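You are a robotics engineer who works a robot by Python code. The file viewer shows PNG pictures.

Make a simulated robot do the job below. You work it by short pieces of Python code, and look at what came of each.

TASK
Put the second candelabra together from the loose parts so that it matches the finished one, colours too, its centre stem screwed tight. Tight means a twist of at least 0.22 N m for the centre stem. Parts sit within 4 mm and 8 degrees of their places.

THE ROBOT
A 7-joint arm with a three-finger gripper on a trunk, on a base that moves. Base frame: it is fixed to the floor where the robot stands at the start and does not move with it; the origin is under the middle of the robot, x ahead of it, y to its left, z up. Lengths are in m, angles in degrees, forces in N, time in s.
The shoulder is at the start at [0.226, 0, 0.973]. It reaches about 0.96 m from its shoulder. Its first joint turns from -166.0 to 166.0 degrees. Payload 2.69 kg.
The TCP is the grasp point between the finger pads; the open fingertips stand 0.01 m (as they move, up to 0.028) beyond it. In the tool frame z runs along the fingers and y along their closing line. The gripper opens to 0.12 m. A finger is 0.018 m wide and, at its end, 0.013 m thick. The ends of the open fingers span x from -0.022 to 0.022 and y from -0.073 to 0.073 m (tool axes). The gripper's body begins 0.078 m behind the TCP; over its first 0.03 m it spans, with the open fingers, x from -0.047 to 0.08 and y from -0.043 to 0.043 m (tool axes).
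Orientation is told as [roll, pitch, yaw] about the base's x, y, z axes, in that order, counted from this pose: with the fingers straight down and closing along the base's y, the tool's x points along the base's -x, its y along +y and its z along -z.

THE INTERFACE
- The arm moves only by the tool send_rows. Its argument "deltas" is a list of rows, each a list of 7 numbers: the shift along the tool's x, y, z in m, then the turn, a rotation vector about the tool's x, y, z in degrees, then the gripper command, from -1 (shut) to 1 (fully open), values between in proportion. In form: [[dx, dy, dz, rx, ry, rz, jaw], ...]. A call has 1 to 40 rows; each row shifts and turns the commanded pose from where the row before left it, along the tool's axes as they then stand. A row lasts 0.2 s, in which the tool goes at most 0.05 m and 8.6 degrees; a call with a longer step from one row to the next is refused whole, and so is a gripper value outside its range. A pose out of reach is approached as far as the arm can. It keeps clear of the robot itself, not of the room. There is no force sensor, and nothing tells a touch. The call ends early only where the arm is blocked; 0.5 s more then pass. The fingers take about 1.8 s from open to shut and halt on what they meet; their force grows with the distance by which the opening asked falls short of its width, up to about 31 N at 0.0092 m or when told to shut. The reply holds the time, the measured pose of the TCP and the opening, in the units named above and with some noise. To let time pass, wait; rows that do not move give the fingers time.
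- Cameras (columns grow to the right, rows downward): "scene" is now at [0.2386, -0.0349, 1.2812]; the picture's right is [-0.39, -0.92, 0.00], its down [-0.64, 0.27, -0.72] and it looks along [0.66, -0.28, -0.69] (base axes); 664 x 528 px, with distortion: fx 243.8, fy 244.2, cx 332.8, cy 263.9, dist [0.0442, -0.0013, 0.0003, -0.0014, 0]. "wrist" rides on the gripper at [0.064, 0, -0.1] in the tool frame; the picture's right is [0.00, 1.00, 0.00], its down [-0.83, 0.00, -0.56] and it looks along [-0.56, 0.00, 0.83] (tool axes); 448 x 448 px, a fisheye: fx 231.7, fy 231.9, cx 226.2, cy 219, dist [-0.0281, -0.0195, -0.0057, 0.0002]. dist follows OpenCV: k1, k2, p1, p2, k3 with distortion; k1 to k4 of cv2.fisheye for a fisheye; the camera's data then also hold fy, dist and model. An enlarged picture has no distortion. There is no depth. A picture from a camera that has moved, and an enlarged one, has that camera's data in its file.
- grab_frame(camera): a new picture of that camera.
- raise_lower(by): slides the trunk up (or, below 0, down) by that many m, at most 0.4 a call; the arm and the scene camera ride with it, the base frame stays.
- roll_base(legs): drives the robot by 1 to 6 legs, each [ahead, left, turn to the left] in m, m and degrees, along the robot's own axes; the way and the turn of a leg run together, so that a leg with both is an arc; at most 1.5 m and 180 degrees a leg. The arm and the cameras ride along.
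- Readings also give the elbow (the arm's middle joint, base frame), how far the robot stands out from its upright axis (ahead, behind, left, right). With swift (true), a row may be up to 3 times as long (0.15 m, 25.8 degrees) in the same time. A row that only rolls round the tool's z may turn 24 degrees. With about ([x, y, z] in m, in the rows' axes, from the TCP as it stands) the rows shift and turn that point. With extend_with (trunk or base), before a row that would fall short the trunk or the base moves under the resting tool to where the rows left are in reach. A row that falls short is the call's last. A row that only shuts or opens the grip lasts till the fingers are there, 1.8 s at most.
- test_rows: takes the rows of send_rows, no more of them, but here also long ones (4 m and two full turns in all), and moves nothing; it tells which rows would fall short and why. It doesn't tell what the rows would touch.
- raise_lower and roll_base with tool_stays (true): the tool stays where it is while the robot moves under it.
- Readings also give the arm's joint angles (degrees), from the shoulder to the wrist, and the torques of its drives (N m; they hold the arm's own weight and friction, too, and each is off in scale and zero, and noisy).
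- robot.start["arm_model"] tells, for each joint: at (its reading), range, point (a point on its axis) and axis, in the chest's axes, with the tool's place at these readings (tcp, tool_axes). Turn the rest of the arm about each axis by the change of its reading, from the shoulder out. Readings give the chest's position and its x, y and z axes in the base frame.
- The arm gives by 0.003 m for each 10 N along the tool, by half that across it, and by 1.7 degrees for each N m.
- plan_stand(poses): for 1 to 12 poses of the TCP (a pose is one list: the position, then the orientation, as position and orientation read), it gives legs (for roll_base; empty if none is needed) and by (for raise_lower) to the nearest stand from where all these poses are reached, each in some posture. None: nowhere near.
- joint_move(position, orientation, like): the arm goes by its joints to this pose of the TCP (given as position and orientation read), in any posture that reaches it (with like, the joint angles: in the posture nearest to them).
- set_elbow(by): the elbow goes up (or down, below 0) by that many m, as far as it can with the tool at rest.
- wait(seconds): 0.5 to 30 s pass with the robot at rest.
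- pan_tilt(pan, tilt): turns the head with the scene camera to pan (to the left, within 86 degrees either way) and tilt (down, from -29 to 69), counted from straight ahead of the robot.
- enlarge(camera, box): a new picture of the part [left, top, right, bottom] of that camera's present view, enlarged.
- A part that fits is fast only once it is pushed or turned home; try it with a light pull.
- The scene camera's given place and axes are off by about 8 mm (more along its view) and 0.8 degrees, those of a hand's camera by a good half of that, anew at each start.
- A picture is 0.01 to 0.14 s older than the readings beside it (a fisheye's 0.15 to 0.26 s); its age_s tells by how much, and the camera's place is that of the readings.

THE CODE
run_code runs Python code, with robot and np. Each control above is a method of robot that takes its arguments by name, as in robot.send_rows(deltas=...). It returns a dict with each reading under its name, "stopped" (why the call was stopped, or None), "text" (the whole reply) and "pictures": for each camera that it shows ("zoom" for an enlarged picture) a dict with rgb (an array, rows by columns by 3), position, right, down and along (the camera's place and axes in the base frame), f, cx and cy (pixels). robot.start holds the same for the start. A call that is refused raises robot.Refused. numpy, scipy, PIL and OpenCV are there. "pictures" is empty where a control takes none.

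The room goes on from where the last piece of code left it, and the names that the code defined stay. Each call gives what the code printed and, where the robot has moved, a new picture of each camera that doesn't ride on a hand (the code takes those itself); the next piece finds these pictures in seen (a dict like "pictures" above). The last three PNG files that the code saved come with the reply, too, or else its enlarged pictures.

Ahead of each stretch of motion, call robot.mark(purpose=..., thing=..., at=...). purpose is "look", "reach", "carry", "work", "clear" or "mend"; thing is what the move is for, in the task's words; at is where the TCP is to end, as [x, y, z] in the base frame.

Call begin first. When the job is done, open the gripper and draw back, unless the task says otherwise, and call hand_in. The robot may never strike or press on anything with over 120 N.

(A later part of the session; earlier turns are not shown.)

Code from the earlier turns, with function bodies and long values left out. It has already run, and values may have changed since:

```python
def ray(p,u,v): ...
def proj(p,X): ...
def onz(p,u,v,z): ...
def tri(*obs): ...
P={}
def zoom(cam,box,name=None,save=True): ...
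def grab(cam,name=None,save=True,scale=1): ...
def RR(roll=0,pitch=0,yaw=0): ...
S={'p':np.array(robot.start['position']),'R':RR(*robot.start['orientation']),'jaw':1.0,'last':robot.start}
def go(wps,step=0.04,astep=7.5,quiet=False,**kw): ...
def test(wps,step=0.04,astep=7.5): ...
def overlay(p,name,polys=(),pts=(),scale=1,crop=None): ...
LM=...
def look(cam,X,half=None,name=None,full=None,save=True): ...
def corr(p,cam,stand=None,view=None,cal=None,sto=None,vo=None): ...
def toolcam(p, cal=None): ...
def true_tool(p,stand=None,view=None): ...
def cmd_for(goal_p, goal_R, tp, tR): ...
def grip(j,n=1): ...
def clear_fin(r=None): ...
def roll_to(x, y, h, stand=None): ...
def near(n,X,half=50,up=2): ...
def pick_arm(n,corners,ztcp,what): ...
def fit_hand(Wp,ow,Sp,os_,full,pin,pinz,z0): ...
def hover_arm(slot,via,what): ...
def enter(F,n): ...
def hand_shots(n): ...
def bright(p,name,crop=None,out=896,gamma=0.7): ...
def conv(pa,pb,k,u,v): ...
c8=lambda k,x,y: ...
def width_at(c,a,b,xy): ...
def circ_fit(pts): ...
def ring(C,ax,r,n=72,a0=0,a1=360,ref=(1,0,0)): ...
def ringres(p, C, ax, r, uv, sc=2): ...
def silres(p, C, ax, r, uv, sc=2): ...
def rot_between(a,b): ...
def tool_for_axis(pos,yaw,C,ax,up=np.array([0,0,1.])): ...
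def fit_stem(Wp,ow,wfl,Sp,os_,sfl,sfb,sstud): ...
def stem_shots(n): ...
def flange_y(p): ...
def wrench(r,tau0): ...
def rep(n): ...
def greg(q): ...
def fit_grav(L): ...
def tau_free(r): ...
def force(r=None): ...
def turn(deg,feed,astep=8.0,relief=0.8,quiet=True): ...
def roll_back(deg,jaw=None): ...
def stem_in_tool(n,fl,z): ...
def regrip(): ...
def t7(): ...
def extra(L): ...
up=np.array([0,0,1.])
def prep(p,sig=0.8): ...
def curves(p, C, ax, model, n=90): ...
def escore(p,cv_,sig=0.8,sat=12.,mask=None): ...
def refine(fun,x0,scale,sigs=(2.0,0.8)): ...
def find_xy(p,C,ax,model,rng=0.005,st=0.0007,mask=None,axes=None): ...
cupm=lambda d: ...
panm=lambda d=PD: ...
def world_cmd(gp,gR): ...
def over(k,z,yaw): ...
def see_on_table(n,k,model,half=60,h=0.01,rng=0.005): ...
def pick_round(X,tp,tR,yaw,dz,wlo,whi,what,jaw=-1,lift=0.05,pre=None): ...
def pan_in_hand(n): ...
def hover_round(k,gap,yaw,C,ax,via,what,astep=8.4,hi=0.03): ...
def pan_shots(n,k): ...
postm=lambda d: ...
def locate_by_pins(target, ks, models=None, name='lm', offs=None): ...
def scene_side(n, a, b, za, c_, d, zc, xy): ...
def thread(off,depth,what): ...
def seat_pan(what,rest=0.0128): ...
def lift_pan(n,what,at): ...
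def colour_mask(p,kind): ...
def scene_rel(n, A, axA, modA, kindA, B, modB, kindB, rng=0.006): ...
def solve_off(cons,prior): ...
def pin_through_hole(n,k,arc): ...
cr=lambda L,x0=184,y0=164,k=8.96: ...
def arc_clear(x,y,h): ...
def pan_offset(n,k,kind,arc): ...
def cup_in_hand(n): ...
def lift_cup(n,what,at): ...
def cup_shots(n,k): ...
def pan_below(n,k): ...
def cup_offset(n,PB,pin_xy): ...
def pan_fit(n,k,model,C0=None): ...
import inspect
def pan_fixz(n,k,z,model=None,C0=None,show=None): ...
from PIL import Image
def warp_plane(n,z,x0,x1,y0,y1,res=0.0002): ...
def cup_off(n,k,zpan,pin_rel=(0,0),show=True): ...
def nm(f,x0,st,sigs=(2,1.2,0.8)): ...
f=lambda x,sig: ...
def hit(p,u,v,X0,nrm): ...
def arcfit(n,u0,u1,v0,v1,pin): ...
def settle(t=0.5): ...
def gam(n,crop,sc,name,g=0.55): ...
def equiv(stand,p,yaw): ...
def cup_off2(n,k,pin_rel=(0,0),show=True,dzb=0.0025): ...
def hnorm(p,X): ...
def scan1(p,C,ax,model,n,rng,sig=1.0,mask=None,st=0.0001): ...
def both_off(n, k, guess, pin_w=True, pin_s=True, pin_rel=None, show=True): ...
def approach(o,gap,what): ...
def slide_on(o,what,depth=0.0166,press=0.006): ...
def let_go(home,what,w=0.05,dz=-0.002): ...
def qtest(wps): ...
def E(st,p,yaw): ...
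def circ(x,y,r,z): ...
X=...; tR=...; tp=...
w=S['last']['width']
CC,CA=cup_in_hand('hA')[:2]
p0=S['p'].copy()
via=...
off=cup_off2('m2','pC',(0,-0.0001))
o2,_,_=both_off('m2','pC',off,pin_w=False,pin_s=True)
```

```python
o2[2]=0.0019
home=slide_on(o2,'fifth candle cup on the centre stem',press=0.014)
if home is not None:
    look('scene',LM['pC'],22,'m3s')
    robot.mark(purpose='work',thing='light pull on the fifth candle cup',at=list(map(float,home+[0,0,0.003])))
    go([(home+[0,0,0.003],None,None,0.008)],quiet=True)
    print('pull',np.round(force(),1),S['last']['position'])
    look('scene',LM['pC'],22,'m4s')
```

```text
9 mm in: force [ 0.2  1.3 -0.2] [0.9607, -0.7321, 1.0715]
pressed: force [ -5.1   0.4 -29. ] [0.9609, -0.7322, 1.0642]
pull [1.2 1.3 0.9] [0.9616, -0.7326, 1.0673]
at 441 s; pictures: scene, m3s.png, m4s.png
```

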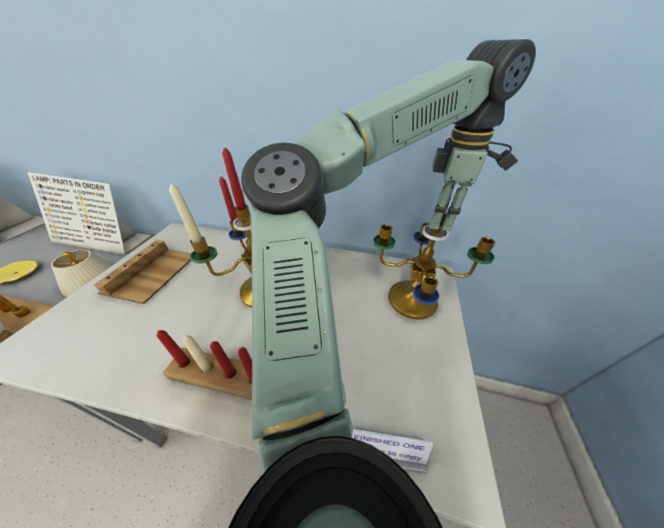

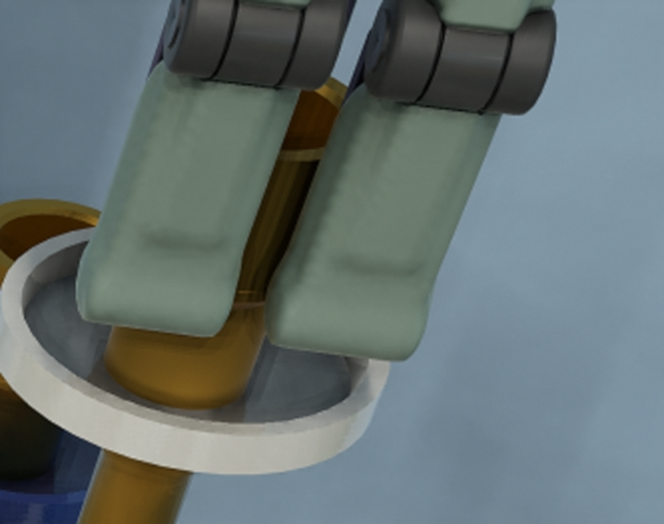

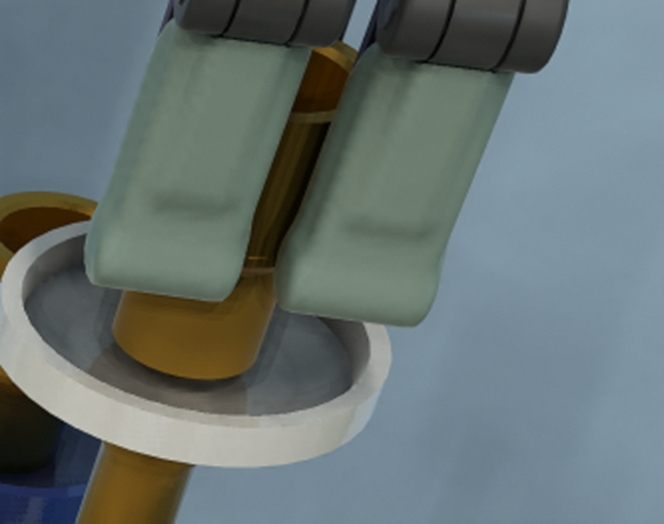

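```python
let_go(home,'fifth candle cup on the centre stem')
p1=corr(P['rack1'],'scene',8); pa=corr(P['rack2a'],'scene',8); pb=corr(P['rack2b'],'scene',8)
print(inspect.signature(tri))
def tri2(obs):
    A=np.zeros((3,3)); b=np.zeros(3); rs=[]
    for p,u,v in obs:
        o,d=ray(p,u,v); d=d/np.linalg.norm(d); M=np.eye(3)-np.outer(d,d); A+=M; b+=M@o; rs.append((o,M))
    X=np.linalg.solve(A,b); return X,[round(np.linalg.norm(M@(X-o))*1000,1) for o,M in rs]
W={1:[(p1,101,51),(pa,72,112)],2:[(p1,208,95),(pa,281,160)],3:[(p1,322,142),(pa,499,210),(pb,53,74)],5:[(p1,579,248),(pb,467,168)]}
for k,o in W.items(): print(k,*tri2(o))
H={1:[(p1,132,213),(pa,288,384)],2:[(p1,224,257),(pa,469,430)],3:[(p1,323,302),(pb,191,308)],4:[(p1,428,351),(pb,364,352)],5:[(p1,540,402),(pb,542,398)]}
for k,o in H.items(): print('hole',k,*tri2(o))
```

```text
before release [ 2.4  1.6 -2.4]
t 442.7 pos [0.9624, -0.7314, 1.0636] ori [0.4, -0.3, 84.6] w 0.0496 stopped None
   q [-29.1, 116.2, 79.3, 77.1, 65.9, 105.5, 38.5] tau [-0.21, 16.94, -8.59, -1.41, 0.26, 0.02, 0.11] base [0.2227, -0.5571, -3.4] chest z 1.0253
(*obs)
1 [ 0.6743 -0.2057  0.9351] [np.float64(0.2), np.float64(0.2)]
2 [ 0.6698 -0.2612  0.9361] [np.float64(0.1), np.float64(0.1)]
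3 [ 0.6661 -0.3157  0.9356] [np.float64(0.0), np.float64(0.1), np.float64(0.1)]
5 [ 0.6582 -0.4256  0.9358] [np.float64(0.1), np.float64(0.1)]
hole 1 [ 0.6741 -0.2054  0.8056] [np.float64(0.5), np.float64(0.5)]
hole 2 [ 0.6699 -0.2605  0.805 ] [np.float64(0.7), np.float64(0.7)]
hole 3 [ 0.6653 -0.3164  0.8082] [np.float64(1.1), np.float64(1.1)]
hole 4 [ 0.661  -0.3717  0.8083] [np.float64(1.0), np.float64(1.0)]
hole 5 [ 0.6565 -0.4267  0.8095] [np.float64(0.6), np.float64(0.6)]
at 443 s; pictures: scene
```

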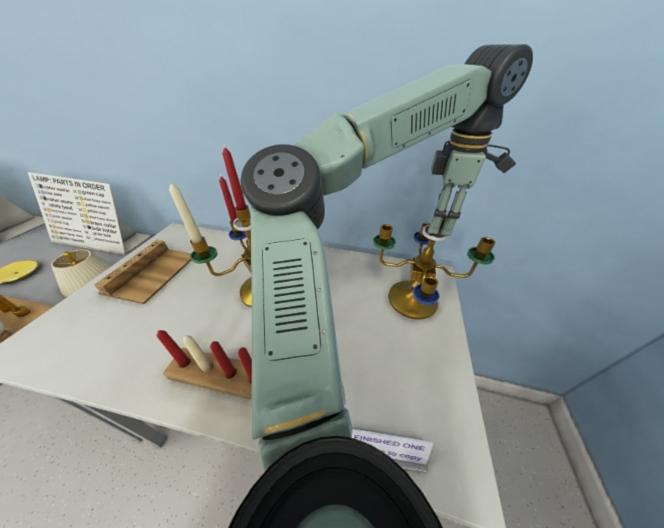

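```python
KW={1:np.array([0.6743,-0.2057,0.9357]),2:np.array([0.6700,-0.2610,0.9357]),3:np.array([0.6661,-0.3157,0.9357]),5:np.array([0.6582,-0.4256,0.9357])}
KW[4]=onz(pb,256,120,0.9357); print(KW[4])
# model about the wick tip (heights negative)
def cand(x,h0=-0.122): # x: r at -0.122, r shoulder, h shoulder, r top, h top
    r0=x[0]+(x[1]-x[0])*(h0+0.122)/(x[2]+0.122)
    return [('sil',h0,x[2],r0,x[1]),('sil',x[2],x[4],x[1],x[3]),('ring',x[2],x[1],'front')]
for k,p_ in ((5,pb),(4,pb),(3,pb),(2,pa),(1,pa)):
    f=lambda x,sig:-escore(p_,curves(p_,KW[k]+[x[5],x[6],0],up,cand(x)[:2]),sig=sig)
    x,s=nm(f,[0.0105,0.0085,-0.02,0.002,-0.006,0,0],[.0003,.0003,.001,.0003,.001,.0003,.0003])
    print(k,np.round(x*1000,2),round(s,2))
    if k==5: x5=x
overlay(pb,'k5o',curves(pb,KW[5]+[x5[5],x5[6],0],up,cand(x5))+curves(pb,KW[4],up,cand(x5))+curves(pb,KW[3],up,cand(x5)),scale=2)
```

```text
[ 0.6622 -0.3707  0.9357]
5 [ 11.06   7.99 -17.44   7.76 -16.19   1.74   1.08] 0.6
4 [ 10.8    7.56 -11.9    1.26  -4.25   0.58   0.61] 0.66
3 [ 10.6    7.73 -11.86   1.2   -2.94  -0.18  -0.46] 0.69
2 [ 11.03   8.1  -20.41   7.98 -18.5    2.01   2.98] 0.64
1 [ 10.67   7.86 -15.09   1.5   -5.8    0.49   1.08] 0.8
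at 443 s; pictures: k5o.png
```

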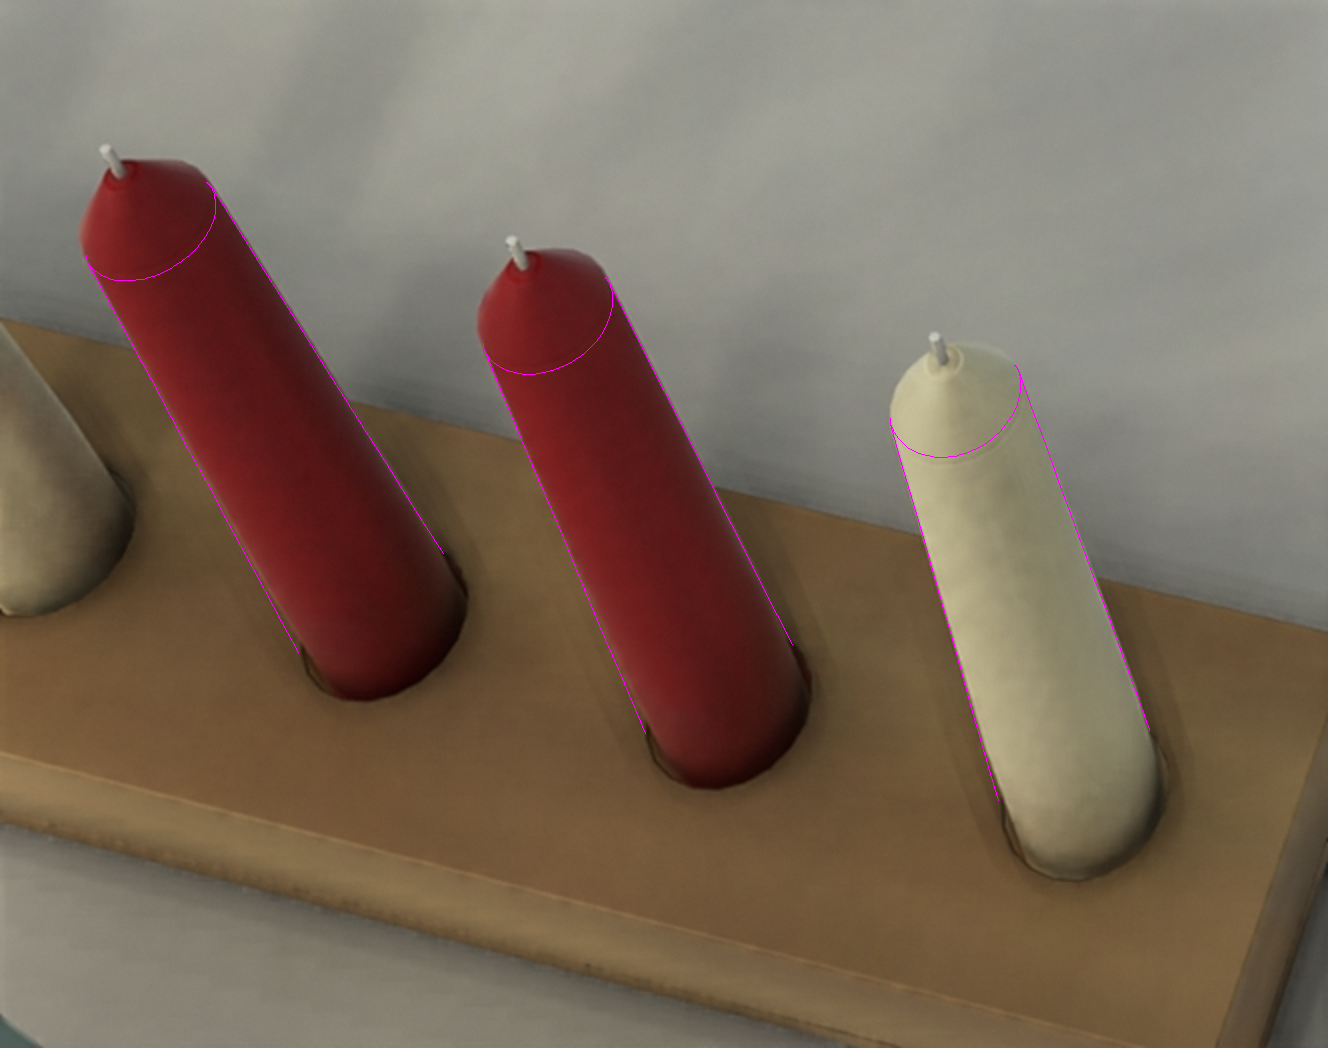

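```python
p0=S['p'].copy()
Kh=np.r_[KW[5][:2],0.98]
wp=[(p0+[0,0,0.025],None,None,0.02),(p0+[-0.008,0,0.05],RR(0,0,85),None),(np.array([0.86,-0.66,1.10]),None,None),(np.array([0.70,-0.48,1.03]),RR(0,0,86),None),(Kh+[0.004,-0.004,0.015],None,None),(Kh,None,None)]
t=test(wp+[(np.r_[KW[5][:2],0.878],None,None),(np.r_[KW[5][:2],0.94],None,None),(np.array([0.75,-0.6,1.06]),None,None)])
if 'every row' in (t['text'] if isinstance(t,dict) else t):
    robot.mark(purpose='reach',thing='cream candle for the right arm',at=list(map(float,np.r_[KW[5][:2],0.881])))
    go(wp); settle(); print(clear_fin())
    p=corr(grab('wrist','k5w',2) or P['k5w'],'wrist',None) if False else None
    grab('wrist','k5w',2)
    u=np.ravel(proj(corr(P['k5w'],'wrist',None),KW[5]-[0,0,0.05])); print(u)
    zoom('wrist',(int(u[0]-60),int(u[1]-60),int(u[0]+60),int(u[1]+60)),'k5z',save=False)
    pz=corr(P['k5z'],'wrist',None)
    KM=[0.0107,0.0078,-0.016,0.0018,-0.006]
    overlay(pz,'k5z',curves(pz,KW[5],up,cand(KM)),pts=[KW[5]] if False else (),scale=2)
    print(np.ravel(proj(pz,KW[5]))*2)
```

```text
27 every row is in reach
t 446.3 pos [0.6568, -0.428, 0.9791] ori [0.0, 0.2, 85.7] w 0.0496 stopped None
   q [-112.3, 103.9, 55.7, 138.9, 54.4, 100.2, 56.8] tau [-0.15, 10.07, -6.66, -3.23, 0.24, 0.15, 0.11] base [0.2227, -0.5571, -3.4] chest z 1.0241
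   err mm [-1.4 -2.4 -0.9] deg [-0.1995  0.0145 -0.3   ]
([np.float64(0.451), np.float64(0.246), np.float64(0.212)], array([ 0.362, -0.236,  1.13 ]))
[226.7159 155.9073]
[454.0574 665.2342]
at 447 s; pictures: scene, k5w.png, k5z.png
```

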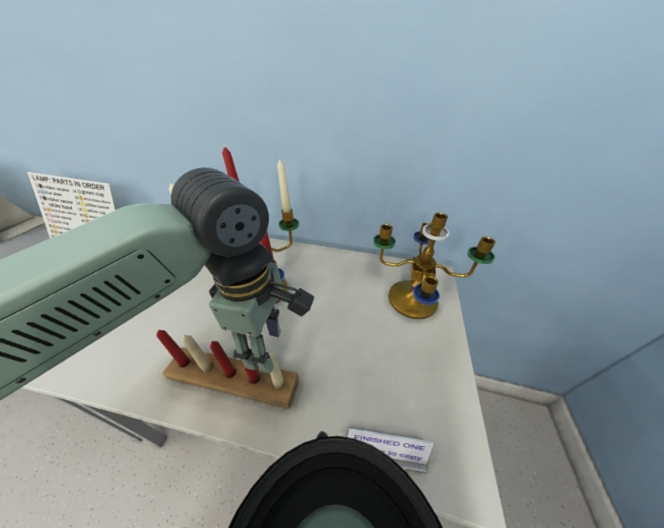

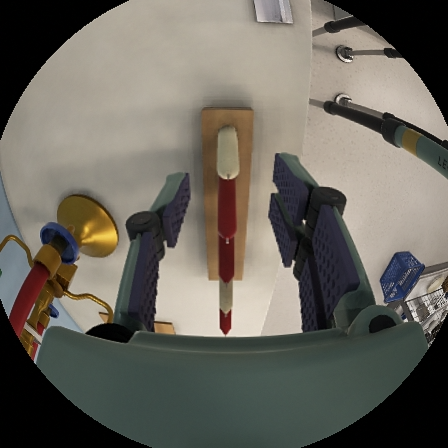

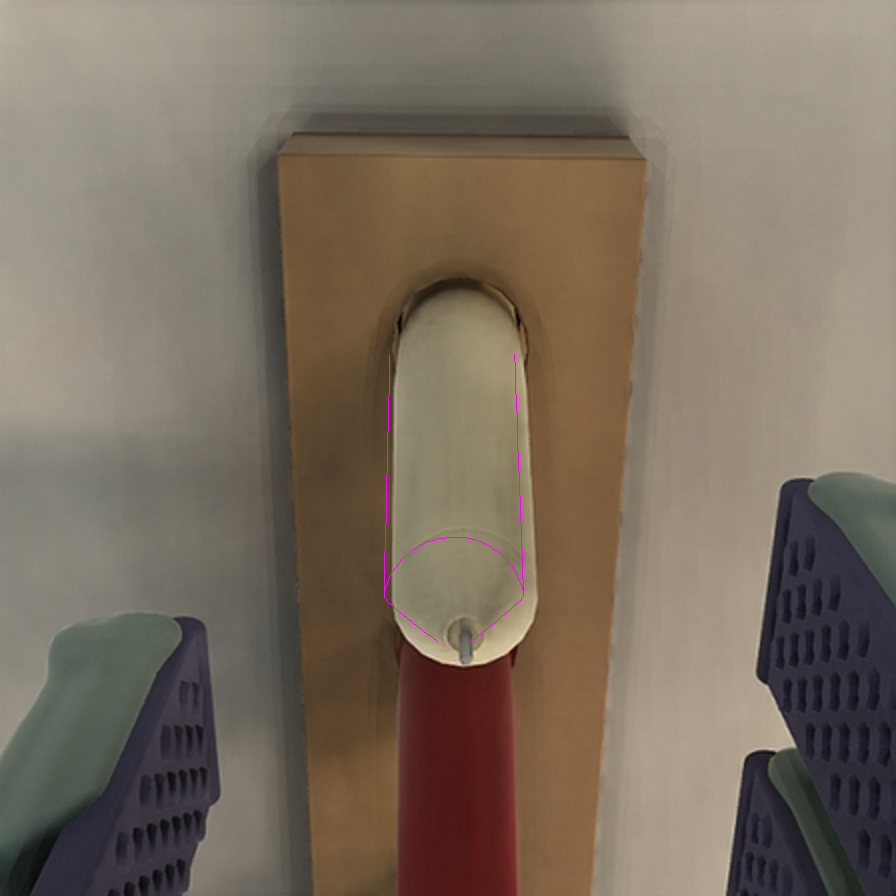

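```python
Wt=onz(pz,466/2-0.25,659/2-0.25,0.9357); print(Wt,(Wt-KW[5])*1000)
def cmod(x,h0=-0.122):
    r0=x[0]+(x[1]-x[0])*(h0+0.122)/(x[2]+0.122)
    return [('sil',h0,x[2],r0,x[1]),('ring',x[2],x[1],'full')]
f=lambda x,sig:-escore(pz,curves(pz,Wt+[x[3],0,0],up,cmod(x)),sig=sig)
x,s=nm(f,[0.0107,0.0082,-0.018,0],[.0003,.0002,.0007,.0002]); print(np.round(x*1000,2),s)
overlay(pz,'k5z',curves(pz,Wt+[x[3],0,0],up,cmod(x)+[('ring',-0.1295,0.0122,'full'),('ring',-0.006,0.002,'full')]),scale=2)
tp,tR=true_tool(P['k5z'],None); print('in tool',tR.T@(Wt-tp)*1000)
```

```text
[ 0.657  -0.4263  0.9357] [-1.209  -0.6654  0.    ]
[ 10.89   8.27 -16.87   0.03] 0.6351578831672668
in tool [-1.183  -0.6905 41.0651]
at 447 s; pictures: k5z.png
```

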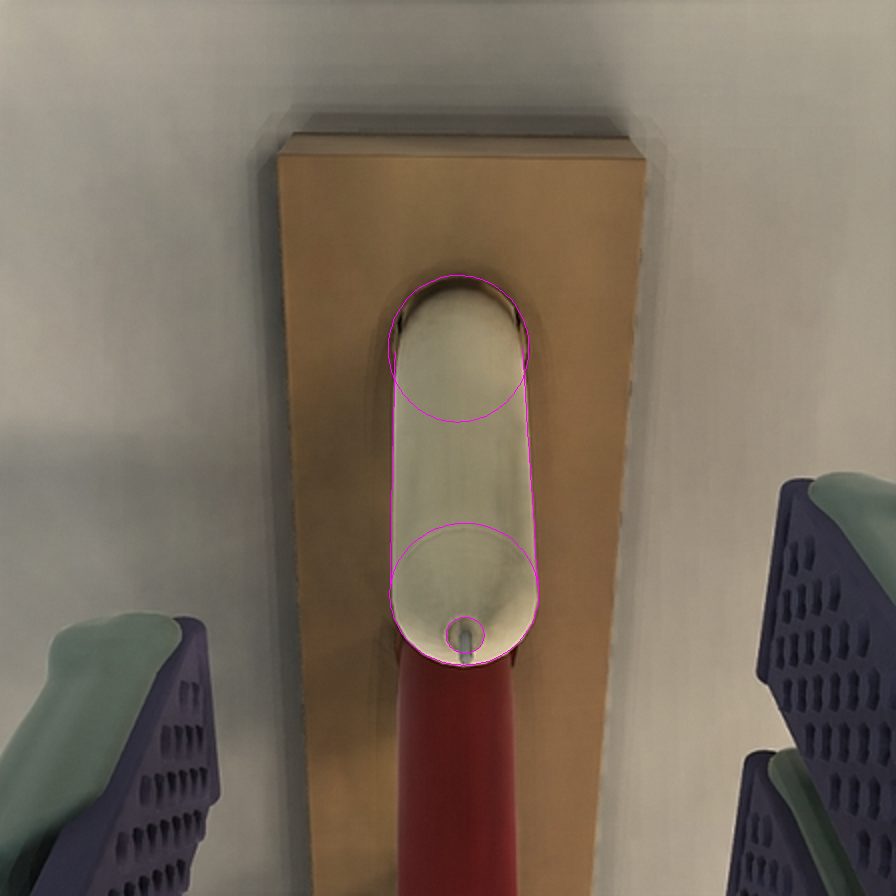

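```python
KM=[0.0108,0.0081,-0.017]
def down_on_candle(Wt,tp,tR,deep,what,yaw=86):
    gR=RR(0,0,yaw); gp=Wt-[0,0,deep]-gR@np.array([0,0.0006,0])
    c,cR=cmd_for(gp,gR,tp,tR)
    robot.mark(purpose='reach',thing=what,at=list(map(float,c)))
    go([(c+[0,0,0.07],cR,None,0.03),(c+[0,0,0.012],None,None,0.03),(c,None,None,0.012)],quiet=True)
    settle(); print(S['last']['position'],S['last']['orientation'],np.round(force(),1))
down_on_candle(Wt,tp,tR,0.055,'cream candle for the right arm')
def candle_shot(n):
    zoom('wrist',(116,120,336,340),n,save=False)
    return toolcam(P[n])
q=candle_shot('k5g')
overlay(q,'k5g',curves(q,np.array([0,0.0006,-0.055]),np.array([0,0,-1.0]),cmod(KM)+[('ring',0,0.0006,'full')]),scale=2)
```

```text
[0.6597, -0.4248, 0.8857] [0.1, 0.1, 85.8] [-0.1 -0.  -0.3]
at 448 s; pictures: scene, k5g.png
```

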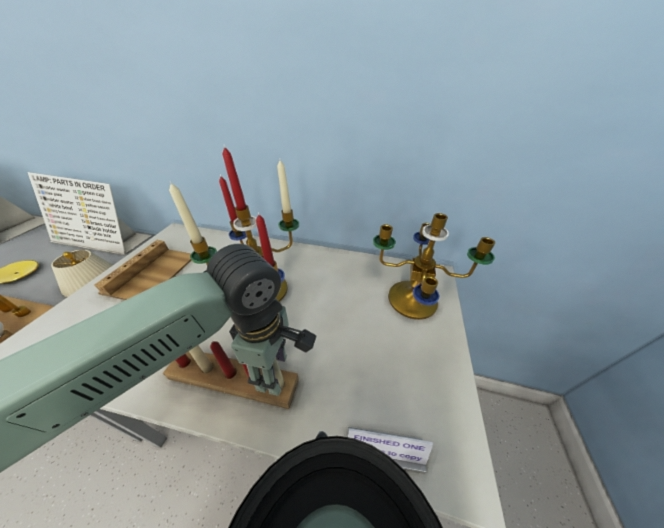

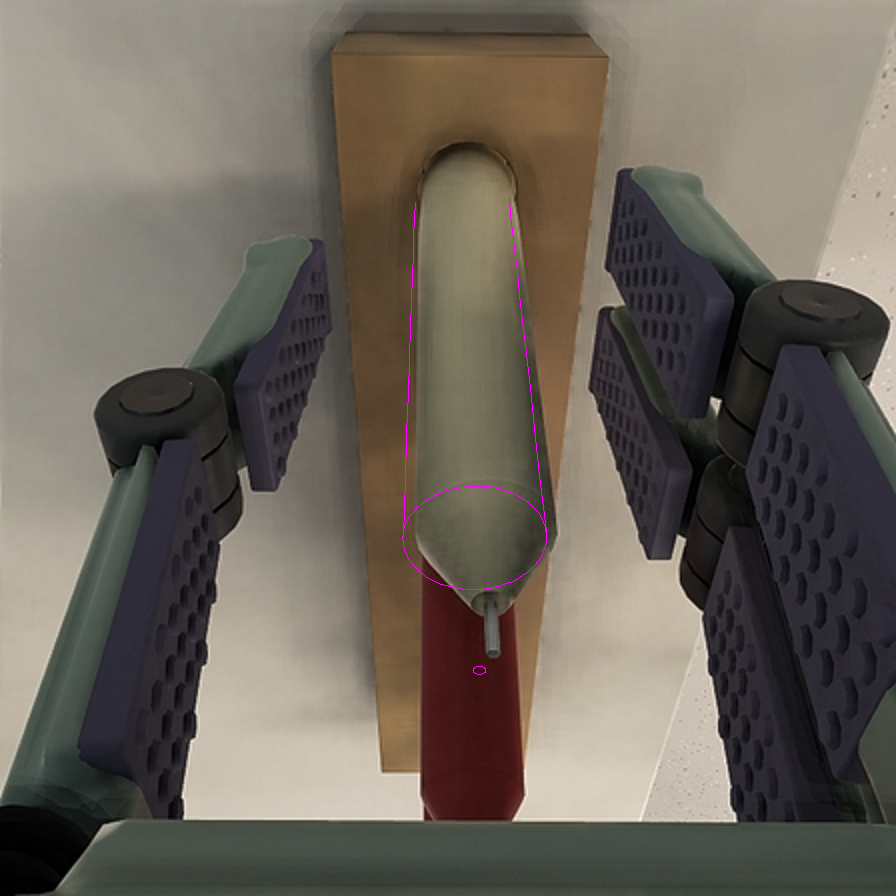

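```python
grip(-1); settle(); print(S['last']['width'],np.round(force(),1))
q=candle_shot('k5h')
overlay(q,'k5h',curves(q,np.array([0,0.0006,-0.055]),np.array([0,0,-1.0]),cmod(KM)+[('ring',0,0.0006,'full')]),scale=2)
look('scene',np.r_[KW[5][:2],0.84],30,'k5s')
```

```text
t 449.6 pos [0.6597, -0.4248, 0.8857] ori [0.1, 0.1, 85.8] w 0.0179 stopped None
   q [-112.5, 98.0, 71.2, 146.4, 69.9, 93.5, 55.2] tau [-0.34, 9.68, -6.61, -1.41, 0.21, 0.08, 0.14] base [0.2227, -0.5571, -3.4] chest z 1.0262
0.0179 [-0.1 -0.  -0.2]
at 450 s; pictures: scene, k5h.png, k5s.png
```

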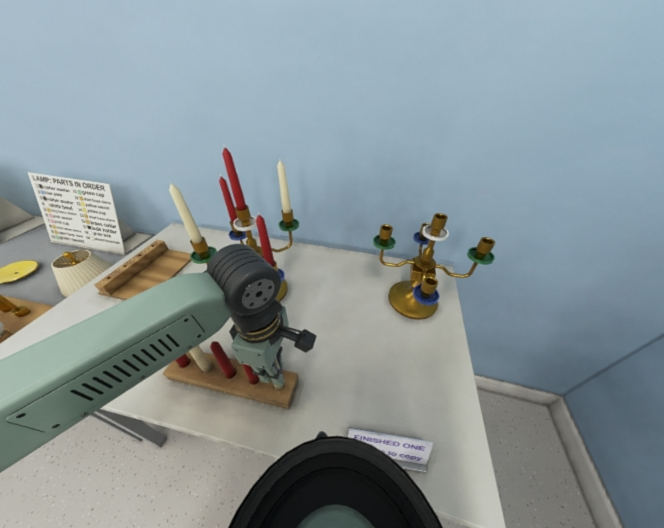

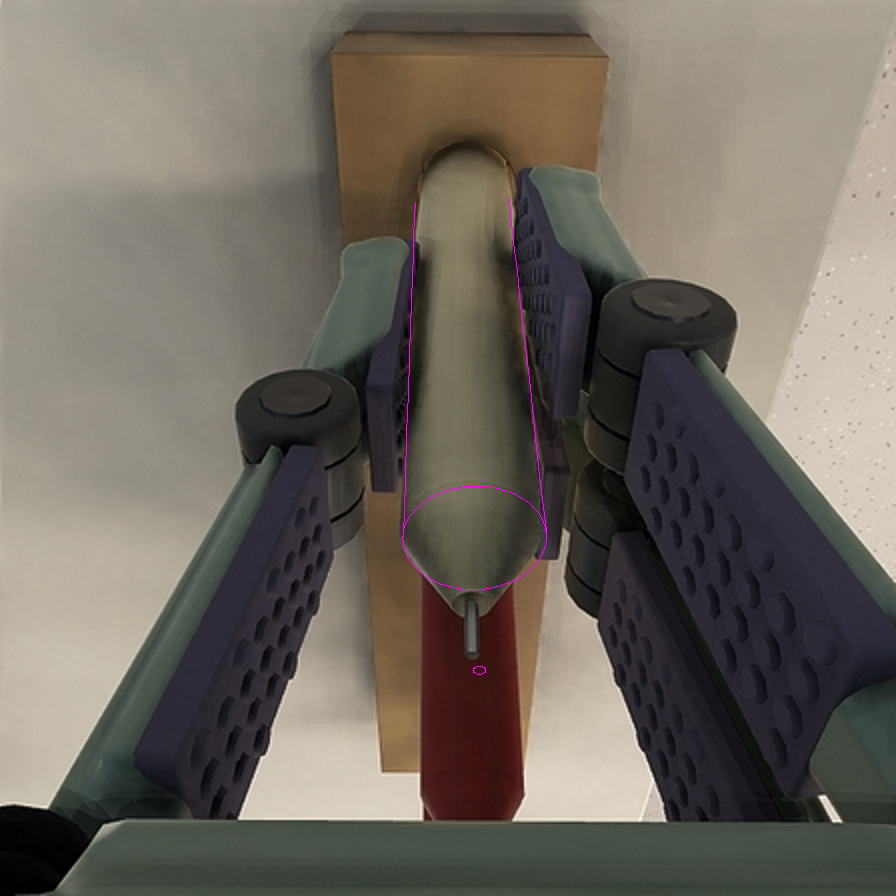

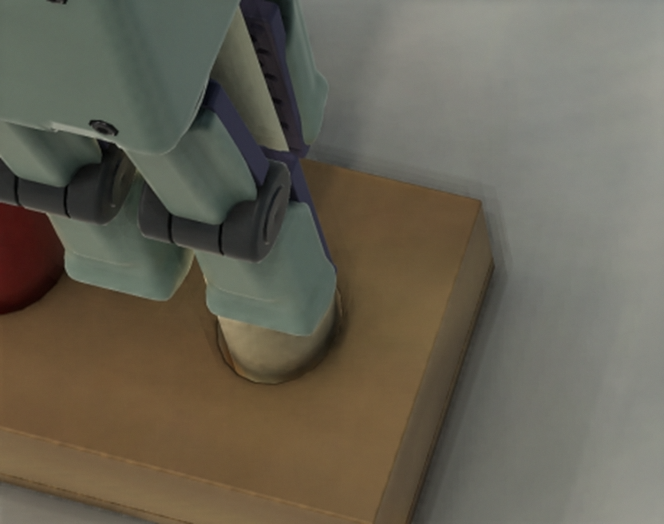

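```python
p0=S['p'].copy()
robot.mark(purpose='carry',thing='cream candle to the right arm',at=list(map(float,LM['pR']+[0,0,0.14])))
go([(p0+[0,0,0.01],None,None,0.005),(p0+[0,0,0.03],None,None,0.012),(p0+[0.012,-0.012,0.085],None,None,0.03)],quiet=True)
settle(); print(np.round(force(),1))
q=candle_shot('k5i')
overlay(q,'k5i',curves(q,np.array([0,0.0006,-0.055]),np.array([0,0,-1.0]),cmod(KM)+[('ring',0,0.0006,'full'),('ring',-0.149,0.0108,'front')]),scale=2)
tp,tR=true_tool(P['k5i'],None)
look('scene',tp+tR@[0,0,0.075],28,'k5is')
zoom('wrist',(196,125,256,185),'k5j',save=True)
```

```text
[ 0.2 -0.1 -0.8]
at 452 s; pictures: scene, k5i.png, k5is.png, k5j.png
```

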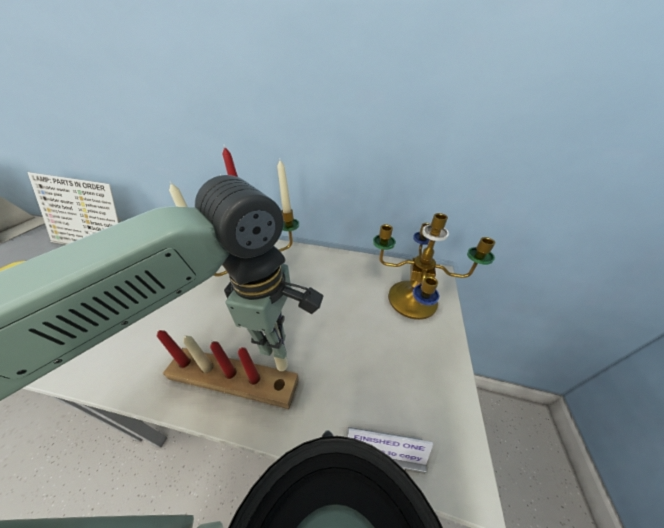

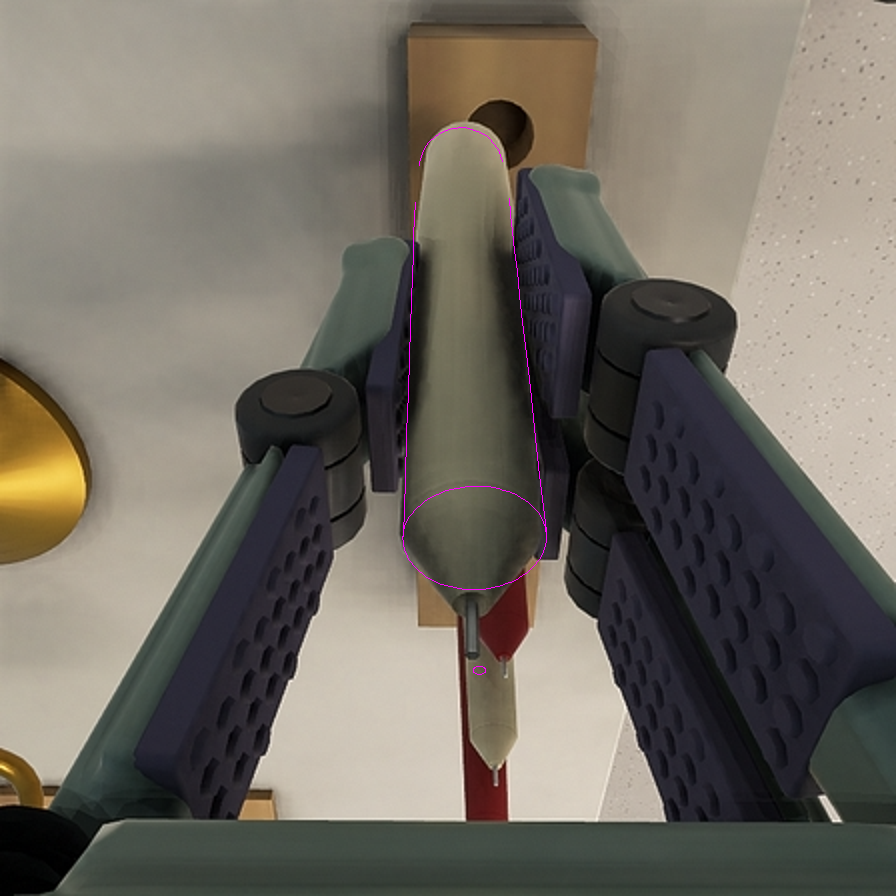

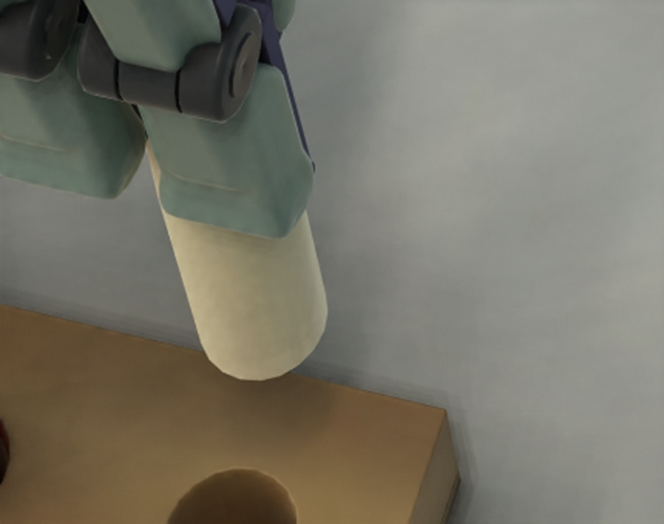

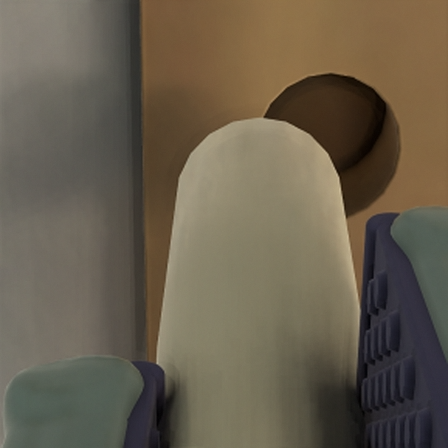

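```python
def cm2(L,rb,rk,hk=0.027,rs=0.0081):  # about the foot's centre, up = toward the wick
    return [('sil',0.0,hk,rb,rk),('sil',hk,L-0.017,rk,rs),('ring',0,rb,'front')],[('ring',L-0.017,rs,'full')]
qi=toolcam(P['k5i']); qj=toolcam(P['k5j'])
wick=(472/2-0.25,656/2-0.25)
def unpack(x):
    C=x[:3]; ax=np.array([x[3],x[4],-1.0]); return C,ax/np.linalg.norm(ax)
for L in (0.145,0.149,0.153):
    def f(x,sig):
        C,ax=unpack(x); a,b=cm2(L,x[5],x[6])
        e=np.ravel(proj(qi,C+ax*L))-wick
        return -escore(qi,curves(qi,C,ax,a+b),sig=sig)-escore(qj,curves(qj,C,ax,a),sig=sig*1.5)+0.02*e@e
    x,s=nm(f,[0.001,0.001,L-0.054,0,-0.008,0.0108,0.0108],[.0003,.0003,.001,.003,.003,.0002,.0002],(2,1.2,1.2,0.8))
    print(L,np.round(x[:3]*1000,2),np.round(np.degrees(x[3:5]),2),np.round(x[5:]*1000,2),round(s,3))
    if L==0.149: xb=x
C,ax=unpack(xb); a,b=cm2(0.149,xb[5],xb[6])
overlay(qj,'k5j',curves(qj,C,ax,a),scale=2)
overlay(qi,'k5i',curves(qi,C,ax,a+b+[('ring',0.149,0.0006,'full')]),scale=2)
ps=corr(P['k5is'],'scene',8)
overlay(ps,'k5is',curves(ps,tp+tR@C,tR@ax,a),scale=2)
```

```text
0.145 [ 4.33  1.57 86.47] [ 0.97 -0.75] [9.86 9.82] 1.2
0.149 [ 2.18  1.74 93.95] [-0.01 -0.73] [10.19 10.34] 1.22
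0.153 [ 0.62  1.84 98.67] [ 0.2  -0.73] [10.49 10.6 ] 1.236
at 452 s; pictures: k5j.png, k5i.png, k5is.png
```

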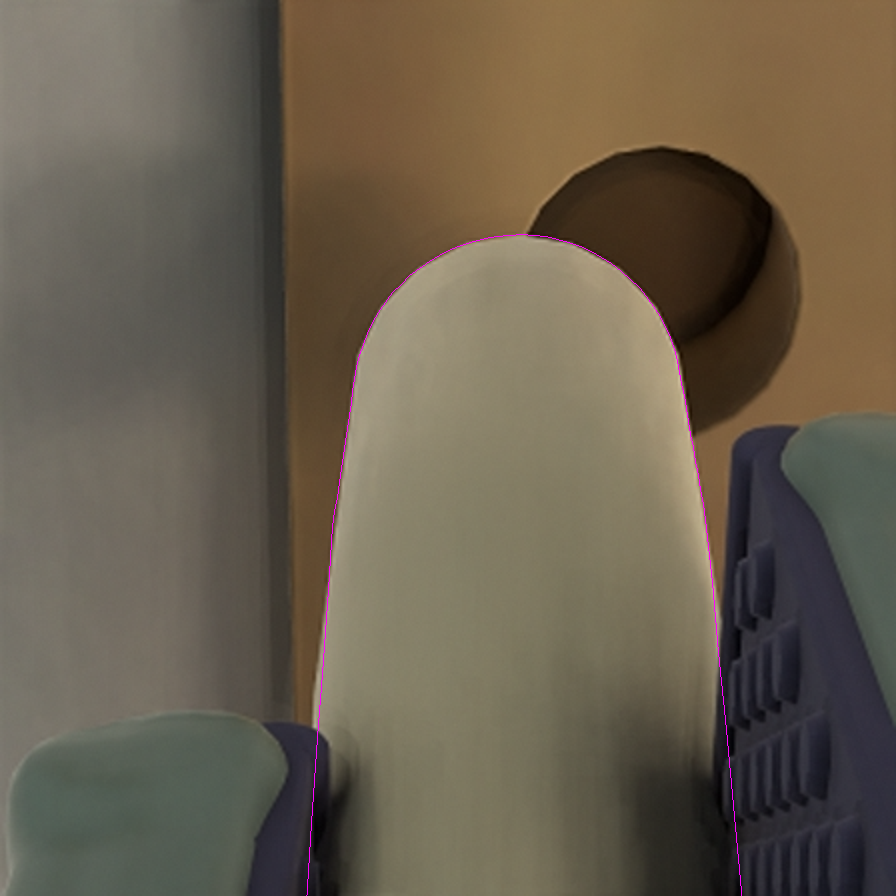

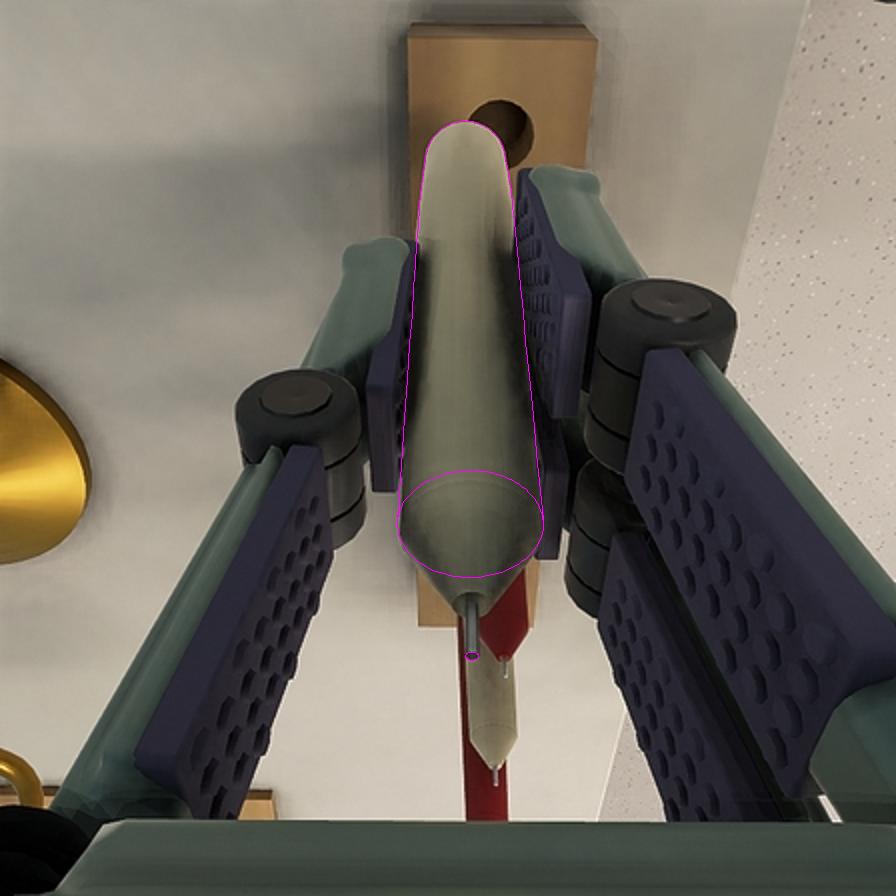

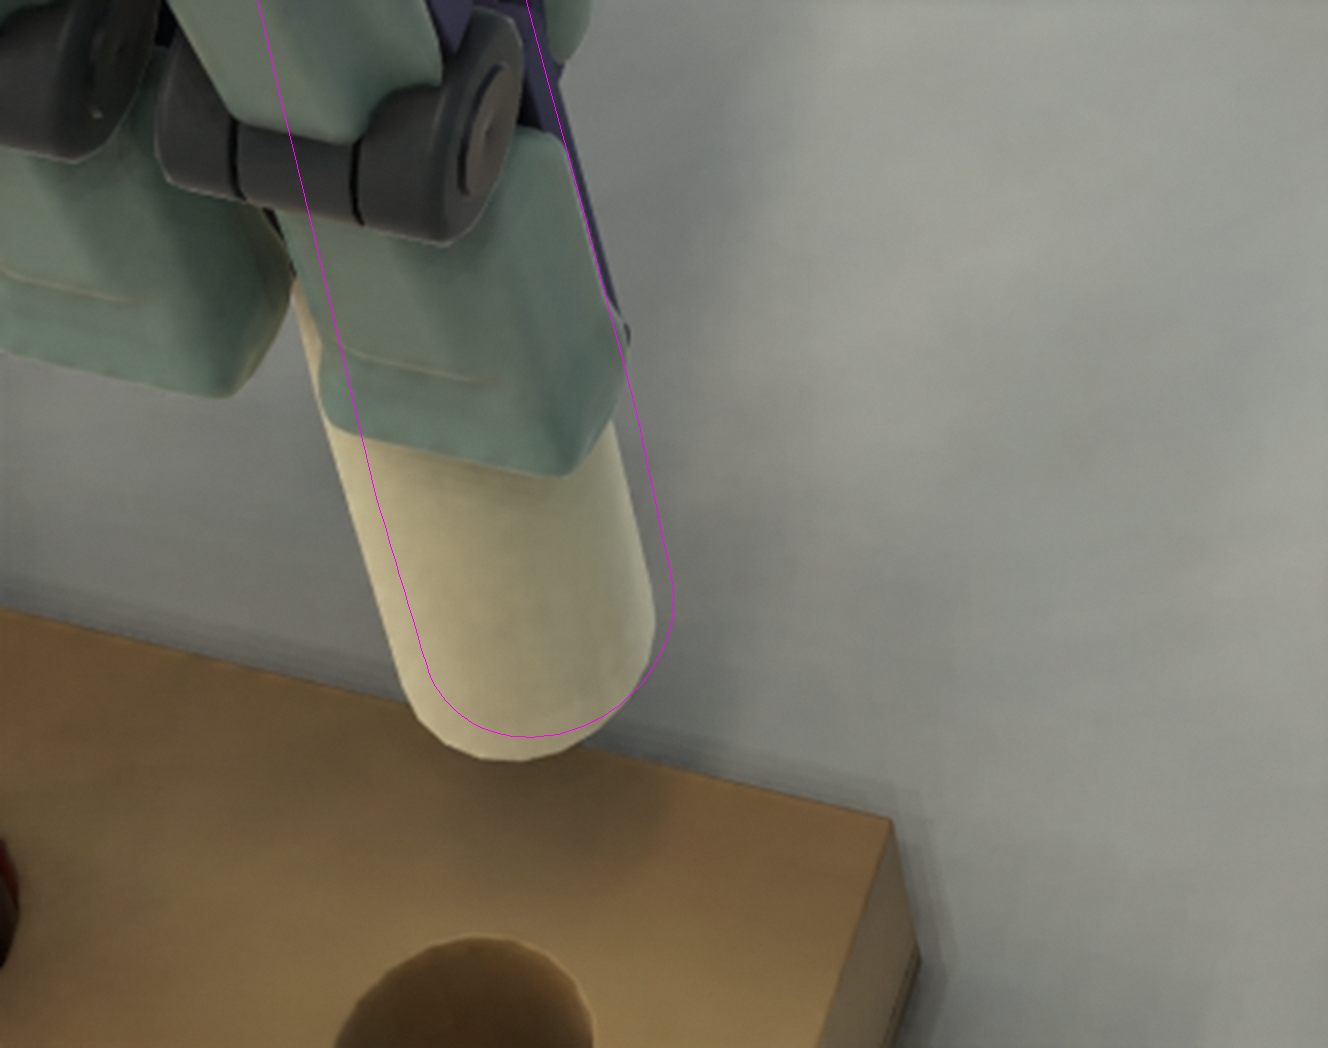

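```python
for k in 'CNFLR': LM['c'+k]=LM['p'+k]+[0,0,0.0283]
CC=np.array([0.0003,0.00184,0.0992]); CA=np.array([0.002,-0.0128,-1.0]); CA/=np.linalg.norm(CA)
via=[(np.array([0.71,-0.53,1.03]),None,None),(np.array([0.78,-0.74,1.11]),None,None),(np.array([0.88,-0.82,1.135]),None,None)]
hover_round('cR',0.012,85,CC,CA,via,'cream candle to the right arm',hi=0.006)
settle()
def candle_shots(n,k):
    zoom('wrist',(186,105,266,185),n,save=False)
    u=np.ravel(proj(corr(grab('scene',n+'f') or P[n+'f'],'scene',8) if False else corr(robot.grab_frame(camera='scene')['pictures']['scene'],'scene',8),LM[k]+[0,0,0.008]))
    zoom('scene',(int(u[0]-27),int(u[1]-22),int(u[0]+27),int(u[1]+21)),n+'s',save=False)
candle_shots('q1','cR')
Image.fromarray(P['q1']['rgb']).resize((896,896),Image.LANCZOS).save('q1.png'); Image.fromarray(P['q1s']['rgb']).resize((1328,1048),Image.LANCZOS).save('q1s.png')
```

```text
16 every row is in reach
t 455.9 pos [0.9512, -0.8379, 1.1279] ori [-1.0, 0.1, 84.8] w 0.0179 stopped None
   q [-9.4, 119.3, 78.8, 59.1, 69.6, 112.8, 35.3] tau [-0.42, 17.9, -7.5, -0.99, 0.19, -0.01, 0.13] base [0.2227, -0.5571, -3.4] chest z 1.0258
   err mm [-1.1417  0.8263  0.2169] deg [-0.0936 -0.1573  0.1006]
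([np.float64(0.257), np.float64(0.257), np.float64(0.471)], array([ 0.76 , -0.571,  1.208]))
at 456 s; pictures: scene, q1.png, q1s.png
```

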